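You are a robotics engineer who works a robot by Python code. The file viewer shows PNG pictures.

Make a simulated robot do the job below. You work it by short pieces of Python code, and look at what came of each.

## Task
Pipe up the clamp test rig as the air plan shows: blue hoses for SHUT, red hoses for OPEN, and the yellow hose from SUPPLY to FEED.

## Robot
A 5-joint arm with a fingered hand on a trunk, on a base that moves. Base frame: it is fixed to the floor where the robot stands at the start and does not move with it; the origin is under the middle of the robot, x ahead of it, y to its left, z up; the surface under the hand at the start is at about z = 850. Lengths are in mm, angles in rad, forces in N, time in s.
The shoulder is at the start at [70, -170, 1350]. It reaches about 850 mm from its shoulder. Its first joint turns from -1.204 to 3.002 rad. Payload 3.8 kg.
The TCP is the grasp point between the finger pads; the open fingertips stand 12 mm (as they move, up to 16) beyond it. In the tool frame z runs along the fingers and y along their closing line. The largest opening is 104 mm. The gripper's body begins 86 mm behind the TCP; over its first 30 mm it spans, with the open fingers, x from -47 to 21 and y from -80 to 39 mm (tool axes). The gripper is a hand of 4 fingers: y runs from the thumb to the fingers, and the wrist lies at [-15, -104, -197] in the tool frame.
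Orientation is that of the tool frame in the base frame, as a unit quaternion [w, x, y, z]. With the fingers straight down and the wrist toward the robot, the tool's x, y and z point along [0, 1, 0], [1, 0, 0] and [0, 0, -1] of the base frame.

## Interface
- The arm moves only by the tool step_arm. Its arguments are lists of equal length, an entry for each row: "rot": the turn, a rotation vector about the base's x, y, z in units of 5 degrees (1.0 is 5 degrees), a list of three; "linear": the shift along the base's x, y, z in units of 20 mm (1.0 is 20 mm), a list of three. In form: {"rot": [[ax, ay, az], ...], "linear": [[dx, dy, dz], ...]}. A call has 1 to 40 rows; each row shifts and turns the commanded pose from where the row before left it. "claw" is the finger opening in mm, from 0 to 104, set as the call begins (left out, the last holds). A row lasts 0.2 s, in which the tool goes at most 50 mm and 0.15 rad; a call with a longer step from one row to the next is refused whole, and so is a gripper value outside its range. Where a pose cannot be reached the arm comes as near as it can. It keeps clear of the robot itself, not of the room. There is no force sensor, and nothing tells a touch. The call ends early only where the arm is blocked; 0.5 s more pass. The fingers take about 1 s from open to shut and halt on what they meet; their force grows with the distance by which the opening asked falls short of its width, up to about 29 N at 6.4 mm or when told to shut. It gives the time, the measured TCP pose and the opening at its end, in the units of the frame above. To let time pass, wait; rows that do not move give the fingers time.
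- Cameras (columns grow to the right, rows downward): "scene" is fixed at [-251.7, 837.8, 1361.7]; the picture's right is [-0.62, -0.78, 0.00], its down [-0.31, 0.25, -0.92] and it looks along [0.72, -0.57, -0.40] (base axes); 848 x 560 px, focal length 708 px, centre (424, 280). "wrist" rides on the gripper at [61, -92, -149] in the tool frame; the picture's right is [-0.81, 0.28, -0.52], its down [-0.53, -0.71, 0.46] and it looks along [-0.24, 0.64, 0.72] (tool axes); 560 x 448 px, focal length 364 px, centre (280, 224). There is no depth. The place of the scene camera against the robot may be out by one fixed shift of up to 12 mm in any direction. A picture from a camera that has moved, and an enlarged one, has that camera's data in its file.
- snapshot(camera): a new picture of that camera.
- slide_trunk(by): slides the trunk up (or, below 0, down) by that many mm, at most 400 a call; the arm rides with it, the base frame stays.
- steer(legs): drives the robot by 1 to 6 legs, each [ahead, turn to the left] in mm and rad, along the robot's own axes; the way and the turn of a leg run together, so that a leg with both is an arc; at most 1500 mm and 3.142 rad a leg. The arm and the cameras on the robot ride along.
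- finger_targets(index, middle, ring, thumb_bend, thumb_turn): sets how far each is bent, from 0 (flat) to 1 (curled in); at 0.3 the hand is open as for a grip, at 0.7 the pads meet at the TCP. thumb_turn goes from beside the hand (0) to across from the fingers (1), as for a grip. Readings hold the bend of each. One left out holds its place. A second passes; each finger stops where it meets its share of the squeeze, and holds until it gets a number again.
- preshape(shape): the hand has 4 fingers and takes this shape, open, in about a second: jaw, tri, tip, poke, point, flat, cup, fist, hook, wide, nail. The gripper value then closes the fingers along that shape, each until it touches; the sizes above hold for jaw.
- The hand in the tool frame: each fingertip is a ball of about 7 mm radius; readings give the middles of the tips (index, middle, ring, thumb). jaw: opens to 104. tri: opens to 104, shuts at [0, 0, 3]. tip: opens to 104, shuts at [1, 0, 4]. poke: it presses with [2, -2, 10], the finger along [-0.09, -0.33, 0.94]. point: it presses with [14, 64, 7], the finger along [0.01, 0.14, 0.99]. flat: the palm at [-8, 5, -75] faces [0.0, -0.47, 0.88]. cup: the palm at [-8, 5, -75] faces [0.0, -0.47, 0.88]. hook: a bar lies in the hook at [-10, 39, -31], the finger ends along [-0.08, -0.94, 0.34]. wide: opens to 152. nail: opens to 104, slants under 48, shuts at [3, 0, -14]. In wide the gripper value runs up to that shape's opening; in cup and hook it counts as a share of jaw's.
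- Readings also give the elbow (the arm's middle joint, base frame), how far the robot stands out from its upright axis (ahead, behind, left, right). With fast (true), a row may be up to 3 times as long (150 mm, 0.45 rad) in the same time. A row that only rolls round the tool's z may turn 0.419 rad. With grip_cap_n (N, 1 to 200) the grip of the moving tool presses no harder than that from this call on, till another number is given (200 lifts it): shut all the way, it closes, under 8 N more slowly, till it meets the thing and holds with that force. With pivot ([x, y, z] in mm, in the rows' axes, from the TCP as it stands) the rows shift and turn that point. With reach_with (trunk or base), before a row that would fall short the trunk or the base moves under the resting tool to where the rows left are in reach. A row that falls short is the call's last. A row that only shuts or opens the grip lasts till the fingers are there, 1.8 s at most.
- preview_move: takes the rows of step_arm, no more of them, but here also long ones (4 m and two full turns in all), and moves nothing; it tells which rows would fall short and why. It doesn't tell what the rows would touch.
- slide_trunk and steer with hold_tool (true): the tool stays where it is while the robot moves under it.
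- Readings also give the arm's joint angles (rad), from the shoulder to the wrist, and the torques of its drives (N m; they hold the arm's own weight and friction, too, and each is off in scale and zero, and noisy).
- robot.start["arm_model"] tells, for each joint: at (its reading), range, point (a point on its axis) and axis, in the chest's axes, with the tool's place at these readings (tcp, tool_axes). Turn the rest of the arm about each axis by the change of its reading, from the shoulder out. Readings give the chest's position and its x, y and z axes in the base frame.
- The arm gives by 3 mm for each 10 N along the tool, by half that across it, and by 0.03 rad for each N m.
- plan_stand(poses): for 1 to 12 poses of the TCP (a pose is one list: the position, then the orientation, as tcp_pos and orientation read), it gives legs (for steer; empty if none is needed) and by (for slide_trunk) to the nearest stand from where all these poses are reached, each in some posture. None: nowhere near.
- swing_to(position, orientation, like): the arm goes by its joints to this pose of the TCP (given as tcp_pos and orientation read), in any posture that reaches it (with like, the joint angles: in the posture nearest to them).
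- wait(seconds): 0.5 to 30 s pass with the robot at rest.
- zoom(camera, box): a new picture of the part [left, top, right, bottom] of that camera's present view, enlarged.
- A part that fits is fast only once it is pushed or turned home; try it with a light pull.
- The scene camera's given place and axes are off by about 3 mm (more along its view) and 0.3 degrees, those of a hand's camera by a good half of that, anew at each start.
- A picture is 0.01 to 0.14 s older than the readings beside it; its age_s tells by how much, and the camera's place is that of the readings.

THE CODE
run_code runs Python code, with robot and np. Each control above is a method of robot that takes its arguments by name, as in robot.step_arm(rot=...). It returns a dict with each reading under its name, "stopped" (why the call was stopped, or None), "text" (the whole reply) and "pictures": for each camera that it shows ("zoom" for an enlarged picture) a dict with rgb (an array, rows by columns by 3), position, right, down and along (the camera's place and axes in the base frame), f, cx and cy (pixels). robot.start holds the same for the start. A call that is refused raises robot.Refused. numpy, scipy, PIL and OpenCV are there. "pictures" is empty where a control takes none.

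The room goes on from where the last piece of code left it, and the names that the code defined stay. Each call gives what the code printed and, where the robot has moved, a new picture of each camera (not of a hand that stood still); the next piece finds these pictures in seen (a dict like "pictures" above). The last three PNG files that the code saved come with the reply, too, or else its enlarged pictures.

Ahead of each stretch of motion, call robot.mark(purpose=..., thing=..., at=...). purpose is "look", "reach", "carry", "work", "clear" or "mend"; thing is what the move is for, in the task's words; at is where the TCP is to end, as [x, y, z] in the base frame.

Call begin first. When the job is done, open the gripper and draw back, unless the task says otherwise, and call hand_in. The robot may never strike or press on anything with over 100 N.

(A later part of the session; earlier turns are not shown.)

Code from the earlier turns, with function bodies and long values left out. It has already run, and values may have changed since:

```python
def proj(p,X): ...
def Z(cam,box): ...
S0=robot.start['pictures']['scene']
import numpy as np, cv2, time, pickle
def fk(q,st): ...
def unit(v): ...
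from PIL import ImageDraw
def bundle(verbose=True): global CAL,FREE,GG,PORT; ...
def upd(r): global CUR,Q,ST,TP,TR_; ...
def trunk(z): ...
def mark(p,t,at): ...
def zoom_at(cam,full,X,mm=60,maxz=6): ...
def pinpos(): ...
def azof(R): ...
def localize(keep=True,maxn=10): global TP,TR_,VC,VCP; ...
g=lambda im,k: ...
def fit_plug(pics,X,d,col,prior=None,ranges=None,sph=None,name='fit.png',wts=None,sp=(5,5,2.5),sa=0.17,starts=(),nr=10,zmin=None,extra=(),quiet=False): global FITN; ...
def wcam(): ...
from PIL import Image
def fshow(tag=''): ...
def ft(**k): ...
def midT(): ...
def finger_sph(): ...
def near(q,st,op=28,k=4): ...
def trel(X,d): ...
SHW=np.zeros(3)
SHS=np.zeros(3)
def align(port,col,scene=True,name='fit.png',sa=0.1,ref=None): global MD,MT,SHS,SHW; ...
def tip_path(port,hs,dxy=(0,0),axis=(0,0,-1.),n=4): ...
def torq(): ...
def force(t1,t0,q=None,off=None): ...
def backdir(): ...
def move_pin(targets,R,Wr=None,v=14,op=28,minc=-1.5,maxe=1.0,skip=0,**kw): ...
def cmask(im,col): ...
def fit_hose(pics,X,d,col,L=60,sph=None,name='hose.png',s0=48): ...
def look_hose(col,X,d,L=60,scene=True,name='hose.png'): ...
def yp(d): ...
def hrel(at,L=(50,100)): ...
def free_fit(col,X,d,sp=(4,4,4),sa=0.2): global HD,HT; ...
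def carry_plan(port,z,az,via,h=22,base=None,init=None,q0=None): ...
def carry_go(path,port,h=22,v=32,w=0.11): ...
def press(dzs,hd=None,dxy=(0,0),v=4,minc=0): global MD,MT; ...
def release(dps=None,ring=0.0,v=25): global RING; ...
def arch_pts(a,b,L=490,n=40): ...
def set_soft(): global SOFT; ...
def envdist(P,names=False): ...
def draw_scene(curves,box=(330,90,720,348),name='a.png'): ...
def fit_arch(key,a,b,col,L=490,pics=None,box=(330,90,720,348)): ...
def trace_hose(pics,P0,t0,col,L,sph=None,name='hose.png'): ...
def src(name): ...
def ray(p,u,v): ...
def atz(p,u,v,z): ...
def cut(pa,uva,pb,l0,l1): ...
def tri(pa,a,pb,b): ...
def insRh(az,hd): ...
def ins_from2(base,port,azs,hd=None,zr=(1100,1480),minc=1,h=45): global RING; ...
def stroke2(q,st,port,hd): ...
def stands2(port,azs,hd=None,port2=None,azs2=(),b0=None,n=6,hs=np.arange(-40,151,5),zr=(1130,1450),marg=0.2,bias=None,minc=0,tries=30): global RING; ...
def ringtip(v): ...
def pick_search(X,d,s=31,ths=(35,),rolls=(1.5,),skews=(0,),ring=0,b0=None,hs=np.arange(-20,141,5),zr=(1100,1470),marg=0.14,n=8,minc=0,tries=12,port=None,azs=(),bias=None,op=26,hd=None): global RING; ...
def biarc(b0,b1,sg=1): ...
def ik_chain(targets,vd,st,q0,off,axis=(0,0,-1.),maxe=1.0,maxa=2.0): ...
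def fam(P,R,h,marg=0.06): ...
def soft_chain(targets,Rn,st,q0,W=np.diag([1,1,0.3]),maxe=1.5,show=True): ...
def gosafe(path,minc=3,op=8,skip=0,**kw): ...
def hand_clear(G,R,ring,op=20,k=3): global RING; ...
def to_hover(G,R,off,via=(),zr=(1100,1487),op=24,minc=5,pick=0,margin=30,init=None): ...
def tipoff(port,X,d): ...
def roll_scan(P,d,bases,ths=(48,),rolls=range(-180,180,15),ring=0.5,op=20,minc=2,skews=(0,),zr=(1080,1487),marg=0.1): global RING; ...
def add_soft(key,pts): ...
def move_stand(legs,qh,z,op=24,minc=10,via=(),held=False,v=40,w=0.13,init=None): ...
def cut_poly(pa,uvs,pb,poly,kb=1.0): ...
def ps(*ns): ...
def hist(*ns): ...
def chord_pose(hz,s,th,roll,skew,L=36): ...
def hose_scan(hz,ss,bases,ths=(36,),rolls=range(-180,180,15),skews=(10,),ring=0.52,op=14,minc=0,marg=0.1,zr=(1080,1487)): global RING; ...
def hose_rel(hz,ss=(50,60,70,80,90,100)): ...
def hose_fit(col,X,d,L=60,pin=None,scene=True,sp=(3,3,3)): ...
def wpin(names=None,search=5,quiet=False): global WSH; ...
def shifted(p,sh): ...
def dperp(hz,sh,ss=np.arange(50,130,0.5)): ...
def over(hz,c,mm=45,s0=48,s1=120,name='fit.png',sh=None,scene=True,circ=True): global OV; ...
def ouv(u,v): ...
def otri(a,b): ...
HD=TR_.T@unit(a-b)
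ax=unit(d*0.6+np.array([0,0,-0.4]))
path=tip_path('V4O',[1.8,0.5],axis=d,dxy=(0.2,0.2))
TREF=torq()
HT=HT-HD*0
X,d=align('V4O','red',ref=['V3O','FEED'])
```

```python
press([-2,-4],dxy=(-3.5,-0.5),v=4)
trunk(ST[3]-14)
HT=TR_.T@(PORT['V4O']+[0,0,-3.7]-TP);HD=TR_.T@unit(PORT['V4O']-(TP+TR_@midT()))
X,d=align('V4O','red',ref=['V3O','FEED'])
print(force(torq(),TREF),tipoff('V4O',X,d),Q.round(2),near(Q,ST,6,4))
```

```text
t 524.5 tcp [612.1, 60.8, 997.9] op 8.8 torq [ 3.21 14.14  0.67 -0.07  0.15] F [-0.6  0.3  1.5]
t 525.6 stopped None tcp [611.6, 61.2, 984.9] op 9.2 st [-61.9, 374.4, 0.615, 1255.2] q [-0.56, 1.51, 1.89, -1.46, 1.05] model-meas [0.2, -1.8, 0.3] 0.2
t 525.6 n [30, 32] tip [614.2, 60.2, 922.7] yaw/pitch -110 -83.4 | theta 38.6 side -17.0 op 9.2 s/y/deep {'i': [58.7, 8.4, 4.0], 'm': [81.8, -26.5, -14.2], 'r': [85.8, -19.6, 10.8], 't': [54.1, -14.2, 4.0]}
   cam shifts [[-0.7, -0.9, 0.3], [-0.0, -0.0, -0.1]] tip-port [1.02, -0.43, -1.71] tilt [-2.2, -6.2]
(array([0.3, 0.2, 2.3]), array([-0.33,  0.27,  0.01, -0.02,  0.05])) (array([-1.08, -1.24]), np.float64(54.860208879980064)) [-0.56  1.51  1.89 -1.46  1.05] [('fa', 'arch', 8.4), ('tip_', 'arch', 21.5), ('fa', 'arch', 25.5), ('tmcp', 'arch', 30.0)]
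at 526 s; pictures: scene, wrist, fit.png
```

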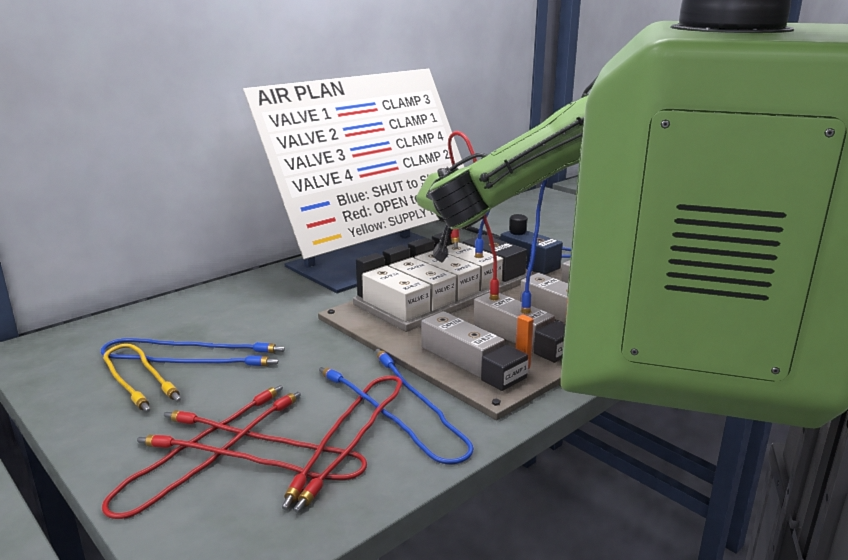

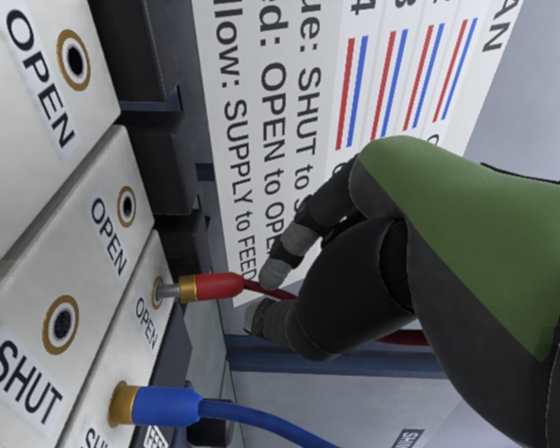

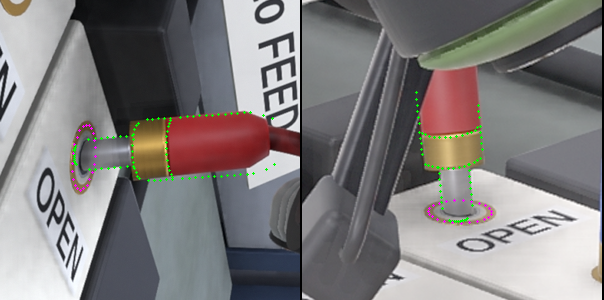

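```python
PP=over(None,PORT['V4O']+[0,0,38],mm=50,sh=SHW)
Image.fromarray(g(Z('wrist',[140,170,460,426])['rgb'],0.65)).resize((1120,896),Image.LANCZOS).save('a.png')
```

```text
at 526 s; pictures: fit.png, a.png
```

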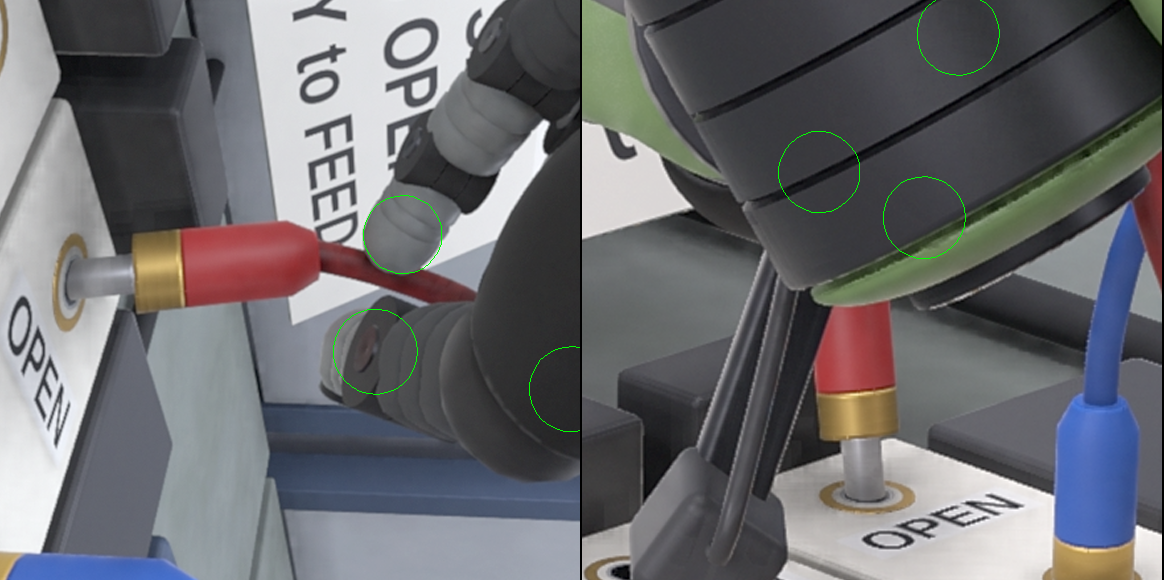

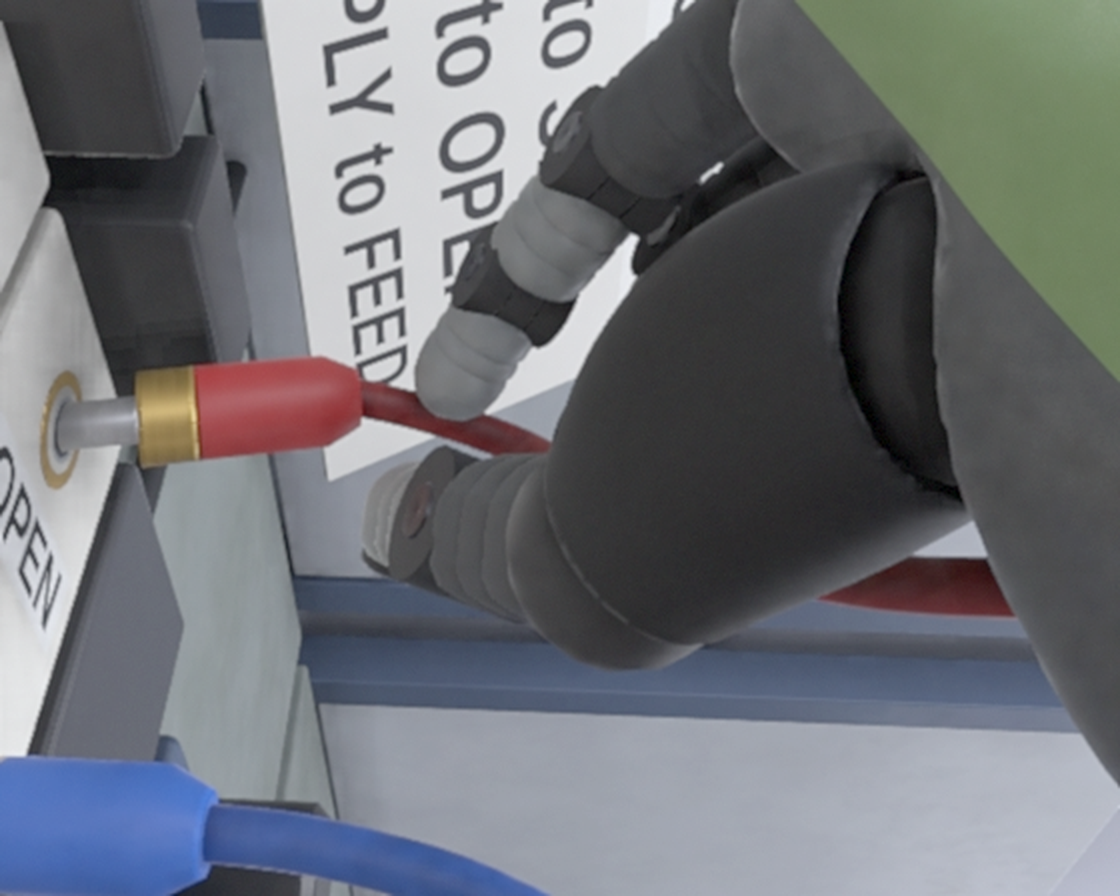

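```python
code='''
def seat(port,col,d0=None,depth=4,name='fit.png',ref=(),scene=True,sa=0.12):
    """a plug whose stem is in the port: depth and tilt; and where the fingertips stand from it"""
    global HT,HD,SHW
    P=PORT[port];c=P+[0,0,22];pics=[]
    for cam in ('wrist','scene')[:1+scene]:
        p=zoom_at(cam,wcam() if cam=='wrist' else S0,c,75)
        if p is None: continue
        pics.append(shifted(p,SHW if cam=='wrist' else SHS))
    def prior(X,d):
        k=(P[2]-min(2,P[2]-X[2])-X[2])/d[2];v=X+d*k-P;return list(v[:2]/0.5)
    best=None
    for t in ([(0,0),(.15,0),(-.15,0),(0,.15),(0,-.15)] if d0 is None else [d0[:2]]):
        d=unit([t[0],t[1],-1]);X,d=fit_plug(pics,P+d*depth,d,col,prior,None,finger_sph(),None,sp=(2,2,4),sa=sa,zmin=P[2],quiet=True)
        if best is None or sum(FITN)>best[0]: best=(sum(FITN),X,d)
    X,d=fit_plug(pics,best[1],best[2],col,prior,None,finger_sph(),name,sp=(2,2,3),sa=sa,zmin=P[2],quiet=True)
    print('seat n',FITN,'tip-port',(X-P).round(1).tolist(),'top leans',np.degrees(-d[:2]).round(1).tolist());HT=TR_.T@(X-SHW-TP);HD=TR_.T@d;trel(X-SHW,d)
    return X,d
'''
open('lib64.py','w').write(code);exec(code)
SHW=wpin(['V4O','V3O','V3S']);X,d=seat('V4O','red')
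hz=fit_hose(PP[:1],X,d,'red',34,finger_sph(),'hose.png');hose_rel(lambda s:(hz(s)[0]-SHW,),(48,55,60,65,70,80))
```

```text
wpin ['V4O', 'V3O', 'V3S'] [-0.7 -1.   0.3] res 0.06
seat n [46, 35] tip-port [-0.5, 0.3, -4.1] top leans [14.8, -4.1]
  theta 25.3 side -27.8 {'i': [61.6, -2.6, 7.3], 'm': [73.4, -39.5, 31.4], 'r': [83.8, -35.4, 7.6], 't': [53.0, -24.0, 7.0]} op 9.2
hose obs [4]
   hose in tool frame, from the tips middle {48: [9.9, 7.2, 12.7], 55: [3.1, 8.4, 11.3], 60: [-1.8, 9.1, 10.3], 65: [-6.6, 9.7, 9.4], 70: [-11.5, 10.2, 8.5], 80: [-21.3, 11.2, 6.8]}
at 526 s; pictures: fit.png, hose.png
```

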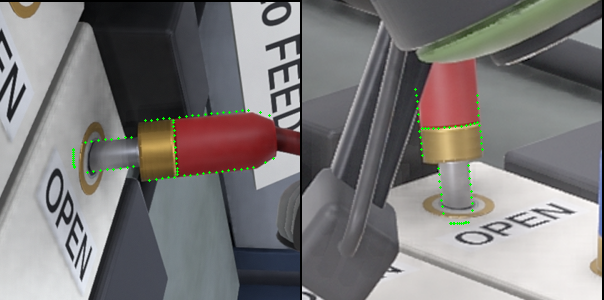

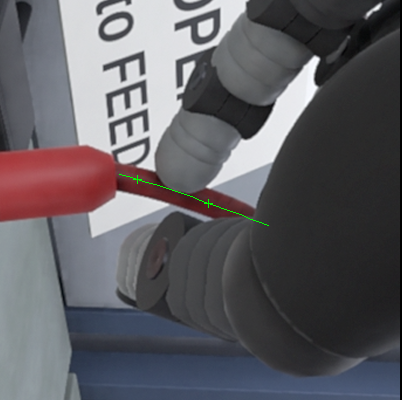

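```python
press([1.5,3.0],dxy=(0.5,0),v=3)
SHW=wpin(['V4O','V3O','V3S']);X,d=seat('V4O','red')
```

```text
t 526.4 tcp [612.7, 60.4, 986.6] op 9.1 torq [ 3.59 13.8   0.46 -0.09  0.18] F [-1.1  0.6  1.8]
wpin ['V4O', 'V3O', 'V3S'] [-1.6 -1.7  1.4] res 0.06
seat n [48, 35] tip-port [-0.6, 0.3, -4.1] top leans [14.7, -4.1]
  theta 25.5 side -27.6 {'i': [64.5, -3.2, 5.9], 'm': [76.4, -40.1, 29.9], 'r': [86.7, -35.9, 6.1], 't': [55.9, -24.6, 5.7]} op 9.1
at 526 s; pictures: scene, wrist, fit.png
```

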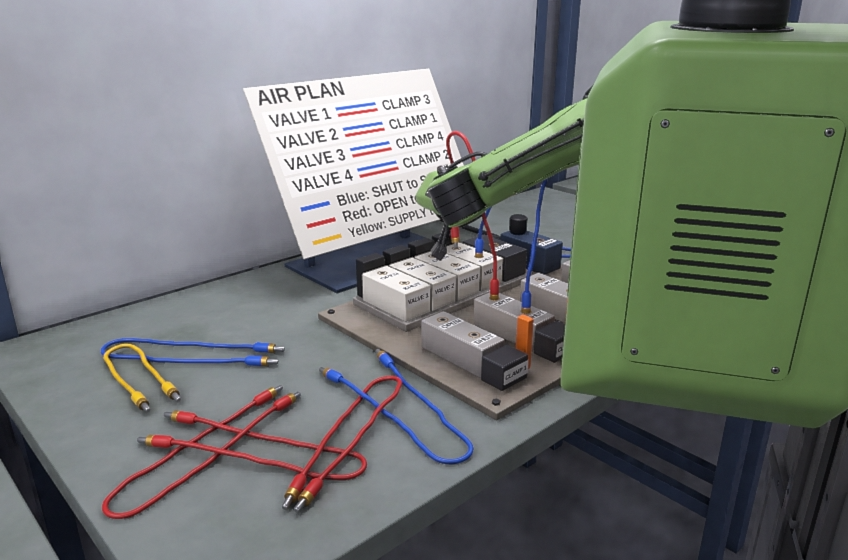

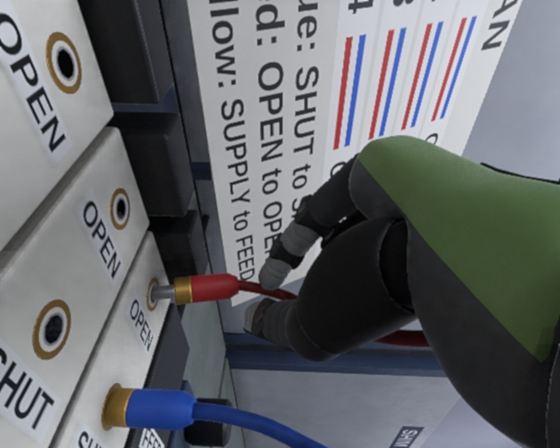

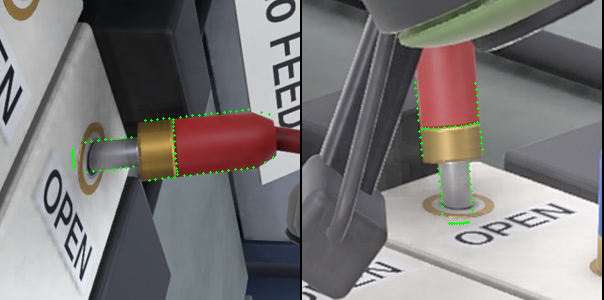

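```python
c=X-d*34;pa=zoom_at('wrist',wcam(),c,62);f=shifted(pa,SHW)
v=unit(X-d*23-f['position']);print('view',v.round(2),'angle to the axis',np.degrees(np.arccos(v@d)).round(1),'dist',np.linalg.norm(X-d*23-f['position']).round(1))
I=Image.fromarray(g(pa['rgb'],0.8)).resize((1120,896),Image.LANCZOS);dr=ImageDraw.Draw(I);an=np.linspace(0,2*np.pi,40);e1=unit(np.cross(d,[1,0,0]));e2=np.cross(d,e1)
for s,r in ((15.3,7),(23,7),(42,7),(48,4.4)):
    for u,w in proj(f,X-d*s+r*(np.cos(an)[:,None]*e1+np.sin(an)[:,None]*e2))*2: dr.ellipse([u-1.5,w-1.5,u+1.5,w+1.5],fill=(0,255,0))
I.save('a.png')
Image.fromarray(g(Z('scene',[400,110,600,320])['rgb'],0.8)).save('b.png')
```

```text
view [ 0.63 -0.73 -0.25] angle to the axis 88.3 dist 195.7
at 526 s; pictures: a.png, b.png
```

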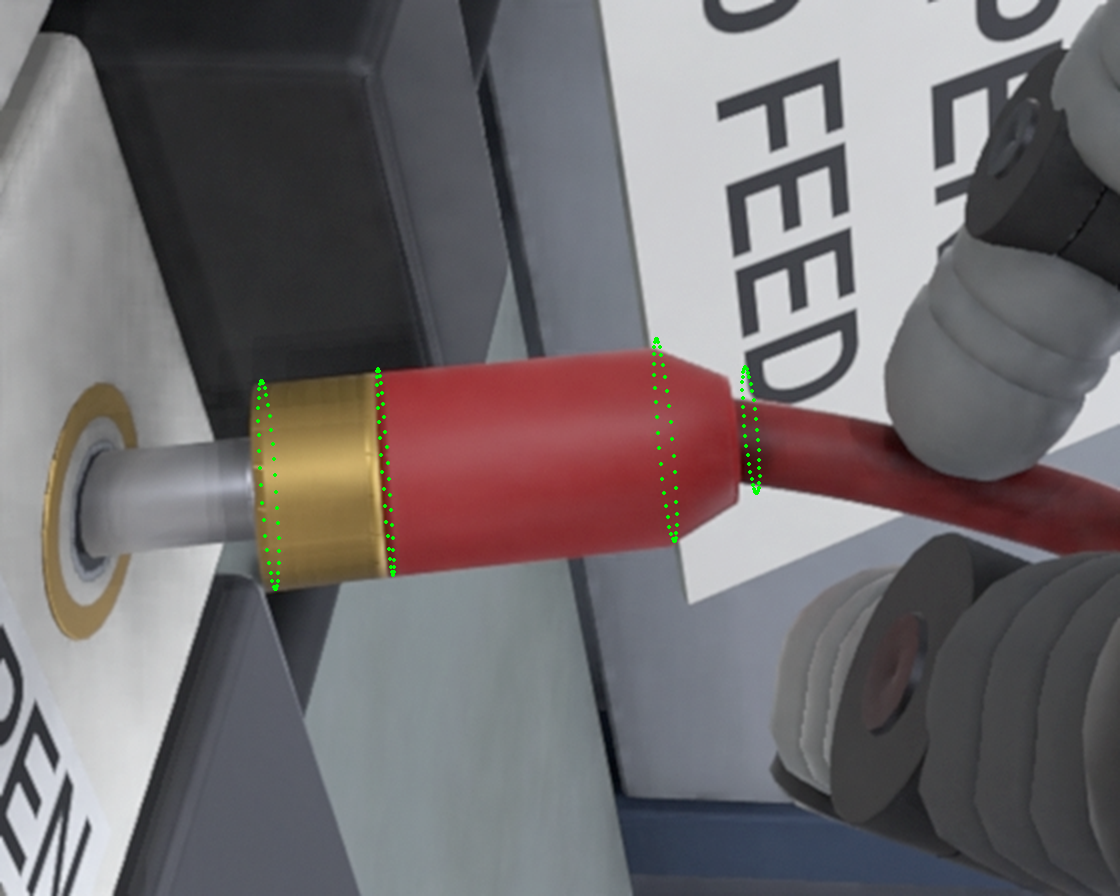

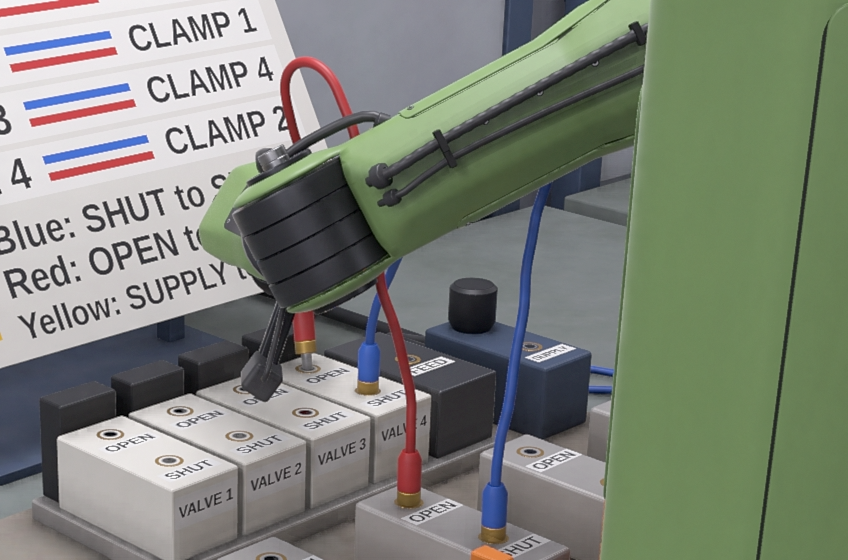

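```python
r48=X-d*48;dist=np.linalg.norm(r48-f['position']);C=[]
for uv in ((738,440),(800,449),(850,459),(950,483),(1050,510)):
    o_,v_=f['position'],ray(f,uv[0]/2,uv[1]/2);v_=unit(v_[1] if isinstance(v_,tuple) else v_);C.append(o_+v_*(dist+0.5))
C=np.array(C);print((C-SHW-TP)@TR_-midT(),np.linalg.norm(C-C[0],axis=1)+48)
tg=C[2]*0.7+C[3]*0.3-SHW;dv=TR_.T@(tg-(TP+TR_@midT()));print(dv)
P1=pinpos()+TR_@np.array([dv[0]*0.5,dv[1],dv[2]*0.3]);P2=pinpos()+TR_@dv
move_pin([P1,P2],TR_,v=6,op=9,minc=0,skip=1)
SHW=wpin(['V4O','V3O','V3S']);X,d=seat('V4O','red',d0=d,name=None)
PP=over(None,PORT['V4O']+[0,0,38],mm=42,sh=SHW,scene=False)
```

```text
[[13.39  6.09 13.66]
 [ 9.43  7.01 11.97]
 [ 6.16  7.56 10.61]
 [-0.49  8.33  7.82]
 [-7.14  8.81  4.87]] [48.   52.4  55.98 63.22 70.5 ]
[4.16 7.79 9.77]
end err 0.0 [-1.2 -0.7 -0.9] [('fa', 'arch', 0.1), ('fa', 'arch', 20.2), ('tip_', 'plugV4S', 25.1)]
path: min clear (0.1, 'fa', 'arch') at 1.0 self 256 z 980.0 987.0 len 17.0
t 527.5 stopped None tcp [623.7, 56.0, 981.0] op 9.1 st [-61.9, 374.3, 0.614, 1255.2] q [-0.51, 1.47, 1.84, -1.4, 0.99] model-meas [-1.1, -1.0, 1.1] 0.11
   joints allow a turn about the tool's z of : [0.0, 0.0]
   rows 4 end err [0.5, 0.2, 1.1] [-0.32, -0.01, 0.2]
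wpin ['V4O', 'V3O', 'V3S'] [-0.1 -0.5  1.6] res 0.05
seat n [45, 36] tip-port [-0.6, 0.4, -4.1] top leans [15.1, -4.5]
  theta 25.7 side -27.2 {'i': [62.6, 8.9, 0.4], 'm': [74.9, -28.0, 24.3], 'r': [85.1, -23.6, 0.5], 't': [54.2, -12.6, 0.1]} op 9.1
at 527 s; pictures: scene, wrist, fit.png
```

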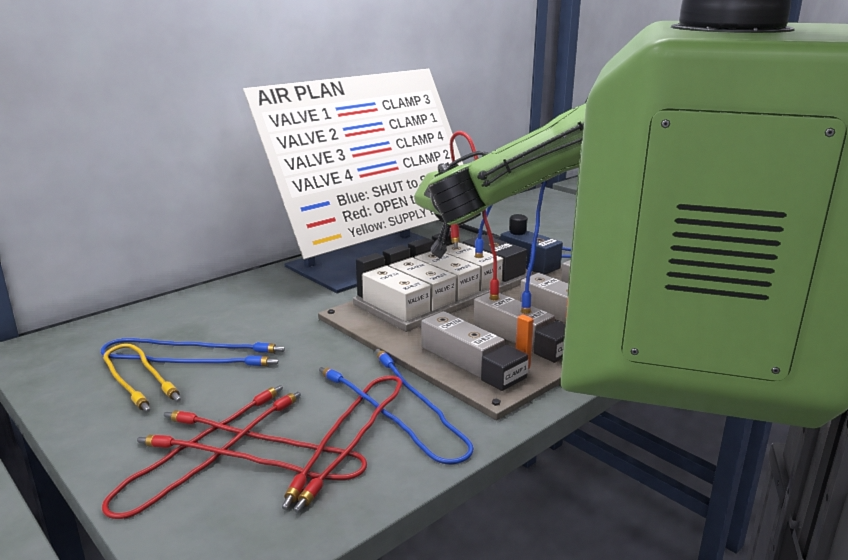

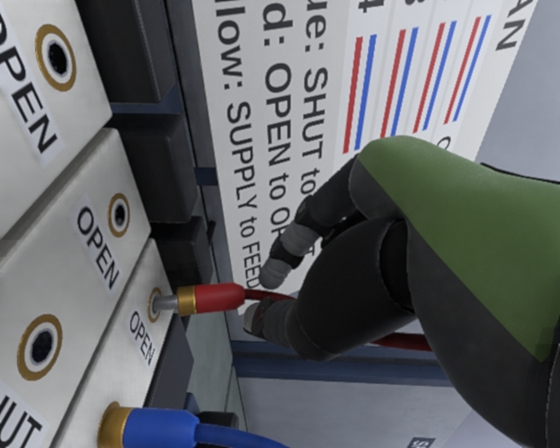

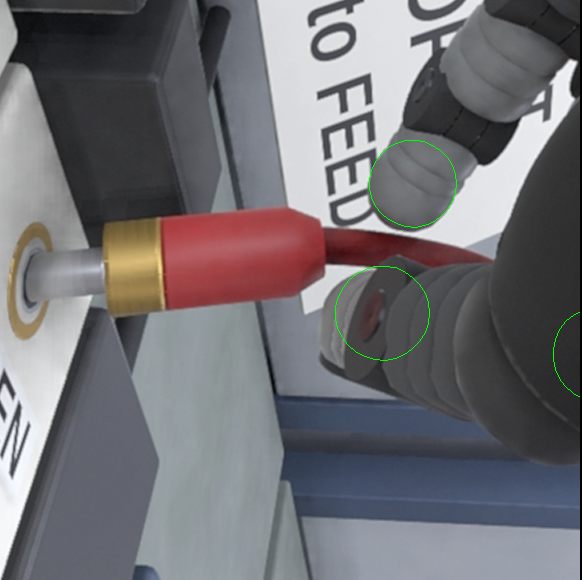

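```python
ft(index=0.70,thumb_bend=0.71,thumb_turn=0.965);upd(robot.wait(seconds=0.5));fshow()
m=TP+TR_@midT()+SHW;v=PORT['V4O']-m;print(v)
hd=unit([0.85,-0.2,0.50])
press([0.5,1.0,1.0],hd=hd,dxy=v[:2]+[0.3,0],v=5,minc=-6)
SHW=wpin(['V4O','V3O','V3S']);X,d=seat('V4O','red',name=None)
print(PORT['V4O']-(TP+TR_@midT()+SHW),Q.round(2),near(Q,ST,6,4))
PP=over(None,PORT['V4O']+[0,0,38],mm=42,sh=SHW)
```

```text
{'index': 0.7, 'thumb_bend': 0.71, 'thumb_turn': 0.965} t 528.3 fingers op 0.9 bend [0.68, 0.86, 0.76, 0.7, 0.99] [[5.4, 9.5, 3.4], [-8.3, -14.4, -30.1], [-25.2, -6.5, -10.7], [4.8, -7.1, 3.3]] 
 t 528.8 fingers op 0.8 bend [0.68, 0.86, 0.76, 0.7, 0.99] [[5.4, 9.5, 3.4], [-8.3, -14.4, -30.1], [-25.2, -6.5, -10.7], [4.8, -7.1, 3.3]] 
[-13.43   4.53 -52.84]
t 530.1 tcp [611.2, 61.6, 982.0] op 0.9 torq [ 3.51 12.47  0.87 -0.09  0.11] F [1.  0.3 2.6]
wpin ['V4O', 'V3O', 'V3S'] [-1.5 -2.   0.7] res 0.06
seat n [47, 26] tip-port [-0.4, 0.2, -4.2] top leans [12.1, -6.5]
  theta 21.4 side -21.8 {'i': [56.2, -3.4, 8.5], 'm': [72.1, -34.7, 34.6], 'r': [83.1, -30.5, 10.4], 't': [52.2, -18.8, 8.3]} op 0.9
[  1.37   0.68 -51.79] [-0.58  1.51  1.9  -1.44  1.01] [('fa', 'arch', 8.0), ('tip_', 'plugV4S', 17.9), ('fa', 'arch', 24.1), ('tmcp', 'arch', 28.1)]
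at 530 s; pictures: scene, wrist, fit.png
```

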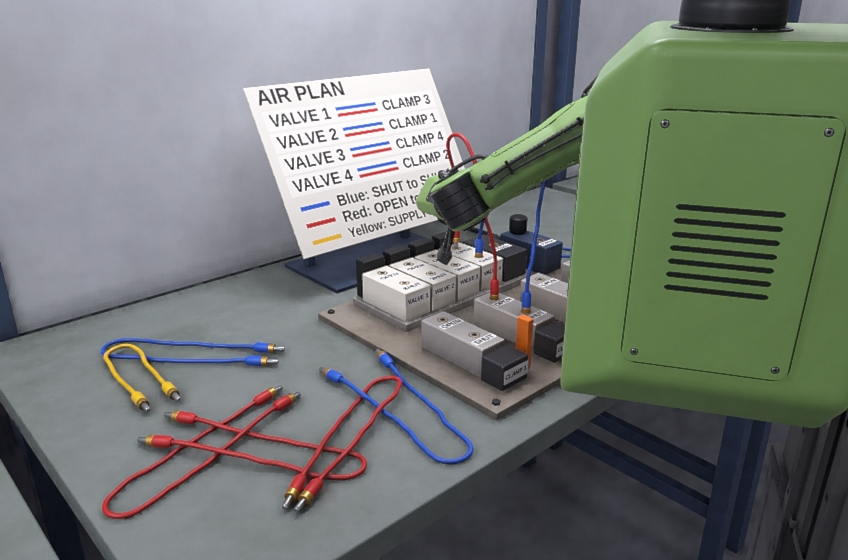

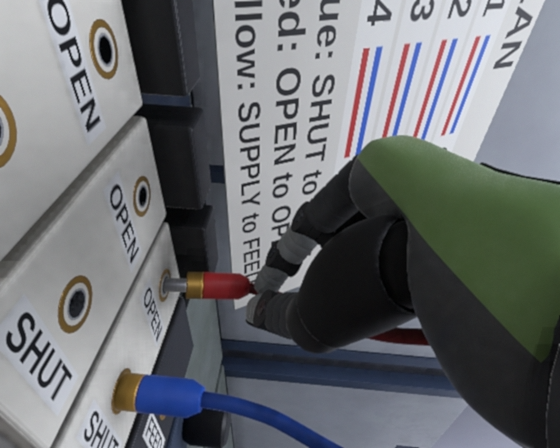

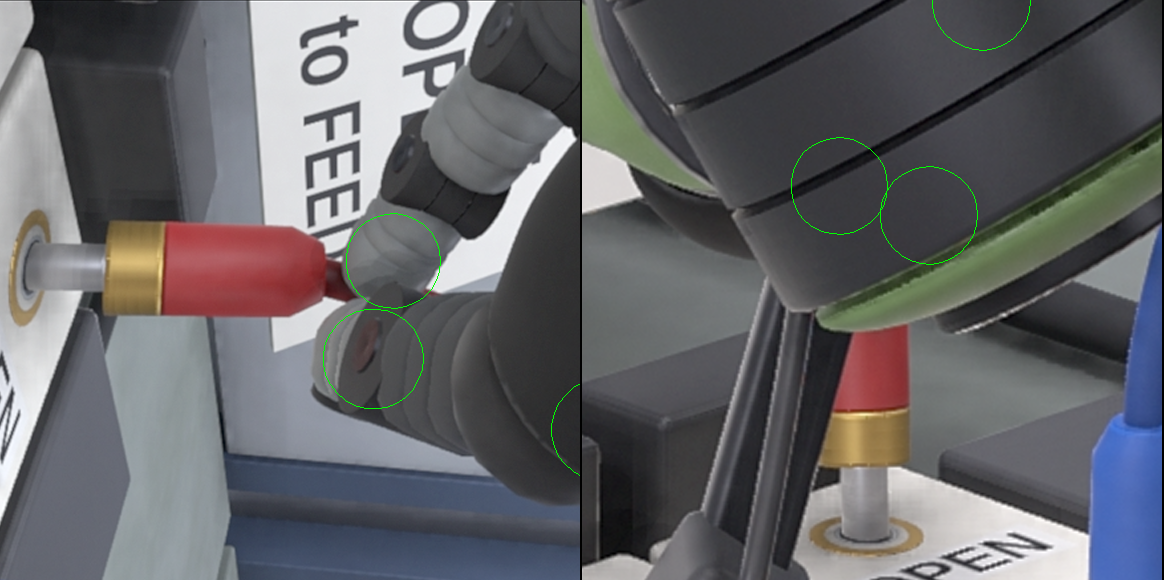

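```python
mark('mend','red hose plug in VALVE 4 OPEN',PORT['V4O']+[11,-5,55])
ft(index=0.645,thumb_bend=0.66);upd(robot.wait(seconds=0.5));fshow()
SHW=wpin(['V4O','V3O','V3S']);X,d=seat('V4O','red',name=None)
PP=over(None,PORT['V4O']+[0,0,42],mm=36,sh=SHW,scene=False,name='a.png')
```

```text
{'index': 0.645, 'thumb_bend': 0.66} t 531.0 fingers op 13.5 bend [0.64, 0.86, 0.76, 0.66, 0.99] [[6.0, 14.7, 4.1], [-8.3, -14.4, -30.1], [-25.2, -6.5, -10.7], [3.9, -14.5, 3.6]] 
 t 531.5 fingers op 13.5 bend [0.64, 0.86, 0.76, 0.66, 0.99] [[6.0, 14.7, 4.1], [-8.3, -14.4, -30.1], [-25.2, -6.5, -10.7], [3.9, -14.5, 3.6]] 
wpin ['V4O', 'V3O', 'V3S'] [-0.7 -0.1  1. ] res 0.12
seat n [49, 25] tip-port [-0.4, 0.2, -4.2] top leans [12.2, -6.8]
  theta 21.0 side -21.8 {'i': [58.8, 2.9, 9.9], 'm': [71.8, -33.6, 36.7], 'r': [82.9, -29.5, 12.5], 't': [49.9, -25.0, 9.6]} op 13.5
at 532 s; pictures: scene, wrist, a.png
```

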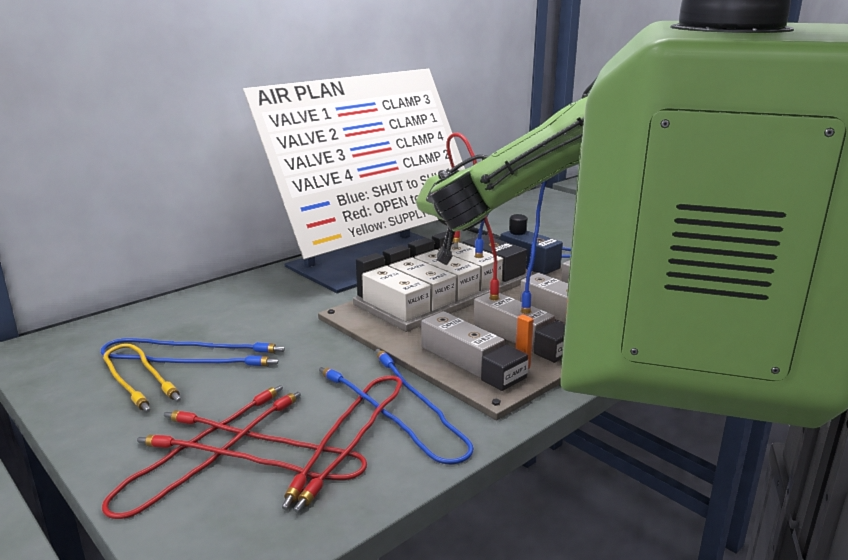

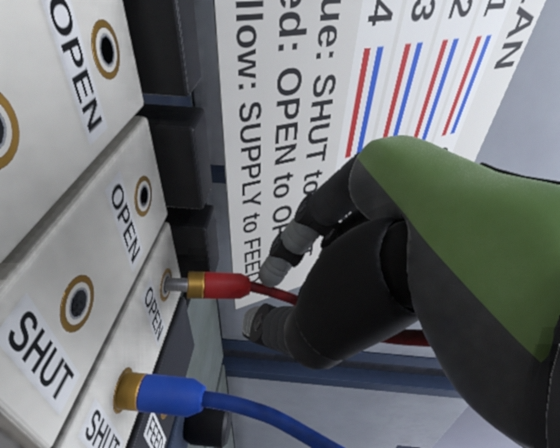

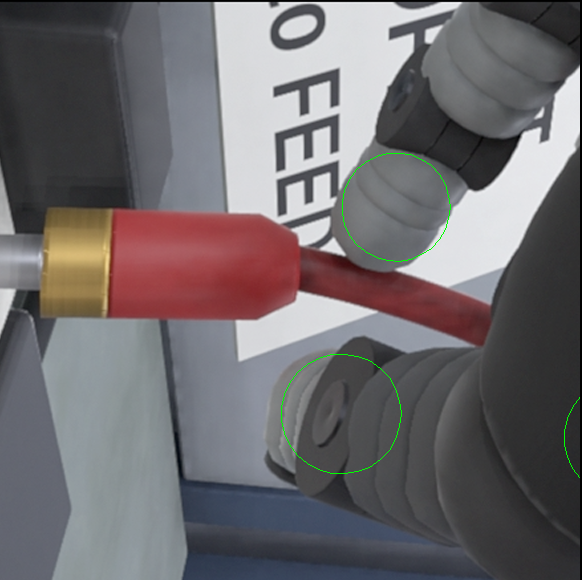

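```python
def plug_frame(d):
    yv=unit(TR_[:,1]-d*(d@TR_[:,1]));n=np.cross(yv,d);n*=np.sign(n@TR_[:,2]);return yv,n   # n: outward, along the fingers
yv,n=plug_frame(d);m=TP+TR_@midT();tg=X-SHW-d*58.5-yv*1.5+n*2.5;dv=tg-m;print(dv,dv@yv,dv@n)
move_pin([pinpos()+yv*(dv@yv)*0.8-d*3+n*3,pinpos()+dv],TR_,v=6,op=14,minc=-8,skip=1)
SHW=wpin(['V4O','V3O','V3S']);X,d=seat('V4O','red',name=None)
PP=over(None,PORT['V4O']+[0,0,42],mm=36,sh=SHW,scene=False,name='a.png')
```

```text
[12.74 -9.84  0.29] 9.54532068743747 12.288071977172418
end err 0.0 [-0.1 -0.  -0.1] [('fa', 'arch', 0.6), ('fa', 'arch', 19.1), ('tip_', 'plugV4S', 23.8)]
path: min clear (0.6, 'fa', 'arch') at 1.0 self 257 z 982.0 983.0 len 19.0
t 532.6 stopped None tcp [622.9, 50.9, 980.7] op 13.5 st [-61.6, 374.1, 0.615, 1255.2] q [-0.56, 1.51, 1.84, -1.38, 1.0] model-meas [0.5, -1.2, 1.4] 0.09
   joints allow a turn about the tool's z of : [0.0, 0.0]
   rows 4 end err [-0.6, -0.8, -1.2] [-0.08, 0.03, 0.41]
wpin ['V4O', 'V3O', 'V3S'] [-1.2  0.5  2.1] res 0.09
seat n [43, 33] tip-port [-0.4, 0.3, -4.1] top leans [12.1, -6.6]
  theta 21.2 side -21.7 {'i': [62.5, 11.3, -2.6], 'm': [75.7, -25.3, 24.1], 'r': [86.7, -21.2, -0.1], 't': [53.7, -16.7, -2.9]} op 13.5
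at 533 s; pictures: scene, wrist, a.png
```

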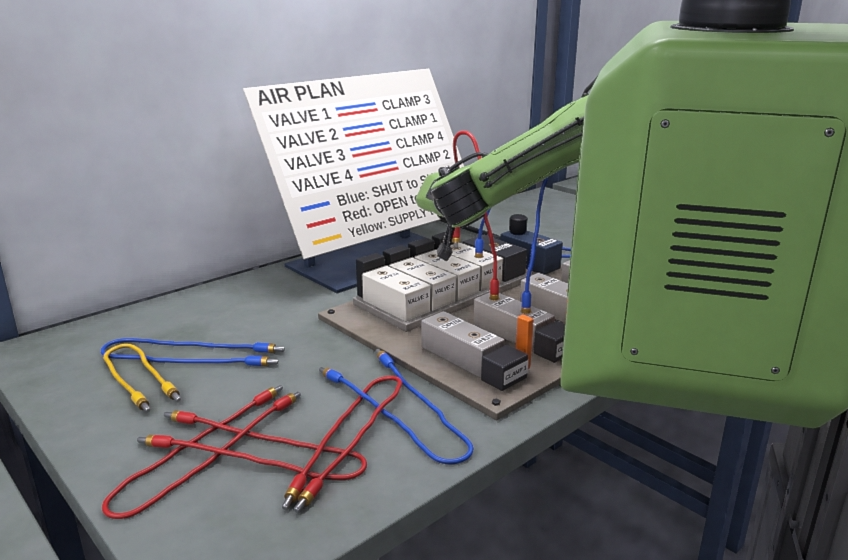

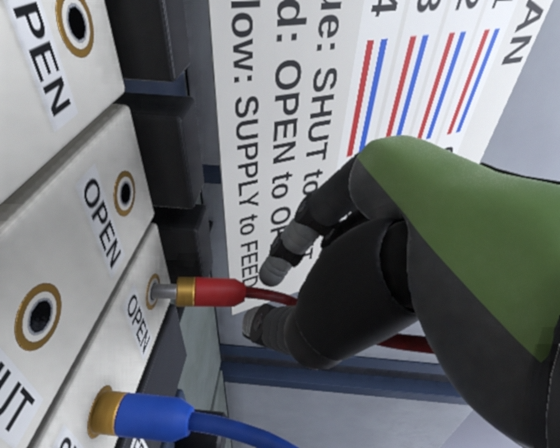

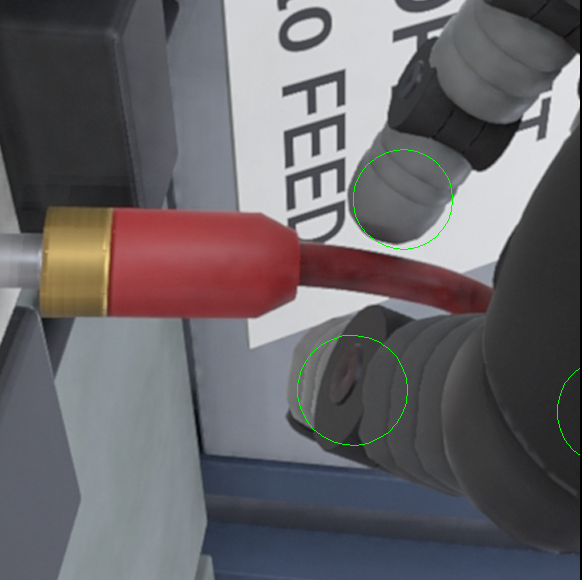

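```python
ft(index=0.70,thumb_bend=0.71,thumb_turn=0.965);upd(robot.wait(seconds=0.5));fshow()
SHW=wpin(['V4O','V3O','V3S']);X,d=seat('V4O','red',name=None)
PP=over(None,PORT['V4O']+[0,0,42],mm=36,sh=SHW,scene=False,name='a.png')
```

```text
{'index': 0.7, 'thumb_bend': 0.71, 'thumb_turn': 0.965} t 533.5 fingers op 4.1 bend [0.66, 0.86, 0.76, 0.69, 0.99] [[7.5, 10.5, 5.3], [-8.3, -14.4, -30.1], [-25.2, -6.5, -10.7], [4.6, -9.2, 2.5]] 
 t 534.0 fingers op 3.8 bend [0.66, 0.86, 0.76, 0.69, 0.99] [[7.5, 10.5, 5.3], [-8.3, -14.4, -30.1], [-25.2, -6.5, -10.7], [4.6, -9.2, 2.5]] 
wpin ['V4O', 'V3O', 'V3S'] [-1.  -0.4  1.6] res 0.08
seat n [43, 33] tip-port [-0.4, 0.3, -4.1] top leans [12.5, -6.8]
  theta 20.8 side -22.0 {'i': [59.4, 7.9, -3.9], 'm': [75.4, -25.4, 23.5], 'r': [86.6, -21.5, -0.6], 't': [55.4, -11.8, -2.3]} op 3.8
at 534 s; pictures: scene, wrist, a.png
```

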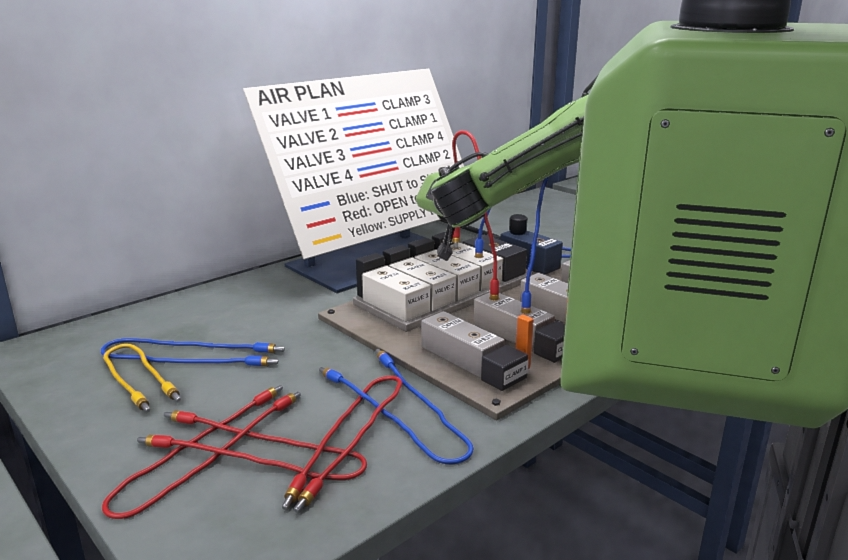

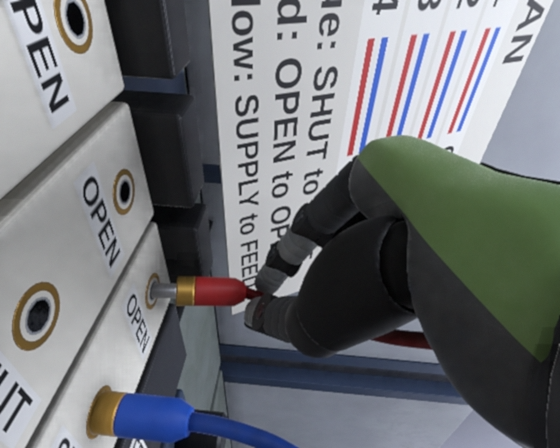

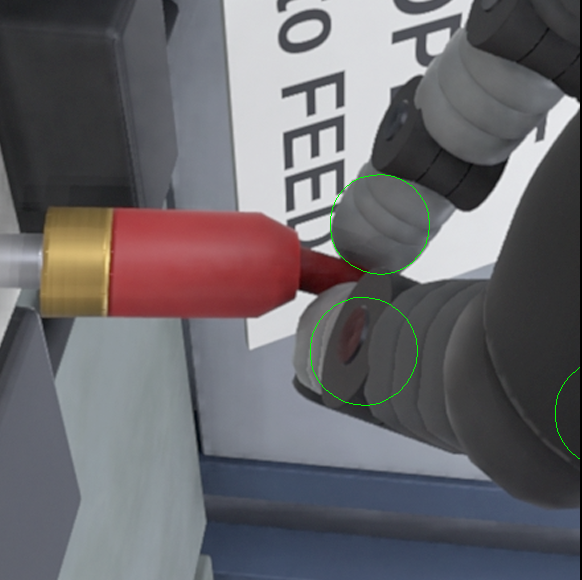

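```python
mark('work','red hose plug into VALVE 4 OPEN',PORT['V4O']+[0,0,30])
m=TP+TR_@midT()+SHW;v=PORT['V4O']-m;print(v)
press([0.8,1.3,1.5],hd=hd,dxy=v[:2],v=6,minc=-6)
SHW=wpin(['V4O','V3O','V3S']);X,d=seat('V4O','red',name=None,d0=np.zeros(3))
print(PORT['V4O']-(TP+TR_@midT()+SHW),Q.round(2),near(Q,ST,6,4))
PP=over(None,PORT['V4O']+[0,0,32],mm=42,sh=SHW)
```

```text
[-11.01  10.07 -51.27]
t 535.1 tcp [612.9, 60.9, 983.0] op 3.8 torq [ 3.27 12.16  1.12 -0.03  0.16] F [ 1.6 -0.1  3.1]
wpin ['V4O', 'V3O', 'V3S'] [-0.4 -0.9  0.9] res 0.04
seat n [52, 33] tip-port [-0.1, -0.1, -5.4] top leans [1.7, 2.9]
  theta 33.2 side -13.8 {'i': [58.4, 9.1, -3.6], 'm': [84.1, -22.8, 17.4], 'r': [89.9, -15.5, -7.2], 't': [57.5, -9.7, -3.2]} op 3.8
[ -2.03   0.54 -52.59] [-0.58  1.52  1.89 -1.44  1.01] [('fa', 'arch', 8.1), ('tip_', 'plugV4S', 20.4), ('fa', 'arch', 24.5), ('tmcp', 'arch', 29.2)]
at 535 s; pictures: scene, wrist, fit.png
```

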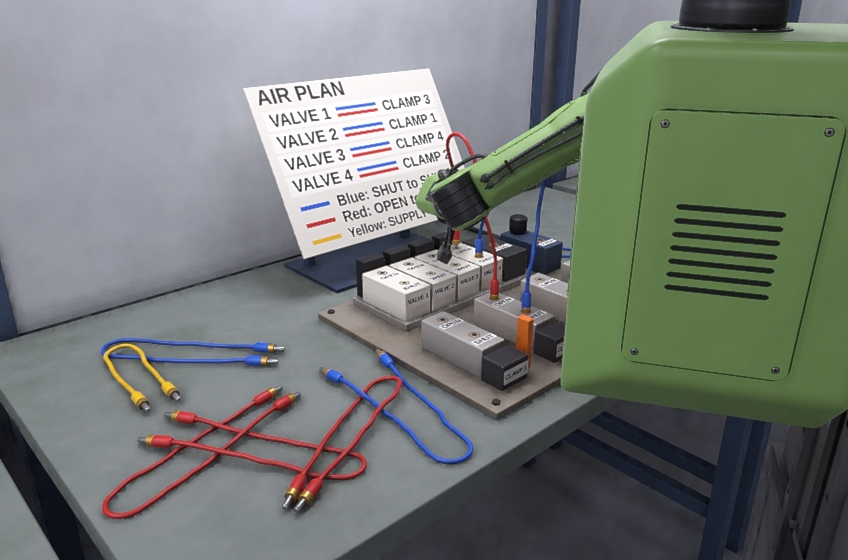

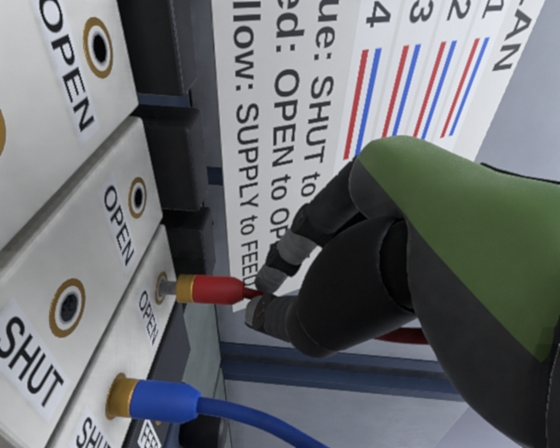

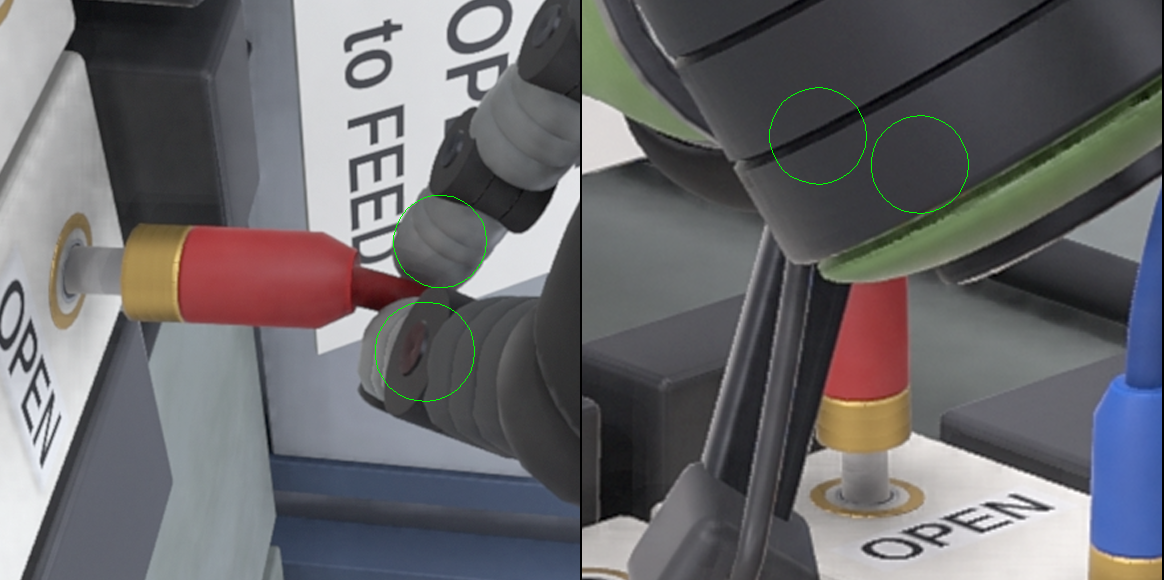

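```python
press([-5,-11,-16],hd=hd,dxy=(-2.2,-0.3),minc=-6)
SHW=wpin(['V3O','V3S']);X,d=seat('V4O','red',name=None,d0=np.zeros(3),depth=13)
print(PORT['V4O']-(TP+TR_@midT()+SHW),Q.round(2),near(Q,ST,6,4))
PP=over(None,PORT['V4O']+[0,0,22],mm=42,sh=SHW)
```

```text
t 536.6 tcp [609.9, 60.3, 967.8] op 5.7 torq [1.87 9.72 1.87 0.89 0.45] F [1.  0.5 9.3]
wpin ['V3O', 'V3S'] [-0.9 -1.2  0.7] res 0.03
seat n [35, 3] tip-port [-1.4, 1.4, -11.0] top leans [10.6, -8.1]
  theta 18.5 side -19.7 {'i': [49.9, 2.5, 6.3], 'm': [65.2, -30.5, 35.2], 'r': [77.3, -27.5, 12.6], 't': [46.0, -16.5, 7.2]} op 5.7
[  1.     1.32 -37.87] [-0.78  1.66  1.88 -1.4   1.24] [('tip_', 'plugV4S', 9.4), ('fa', 'arch', 11.5), ('fa', 'arch', 20.8), ('tmcp', 'arch', 22.9)]
at 537 s; pictures: scene, wrist, fit.png
```

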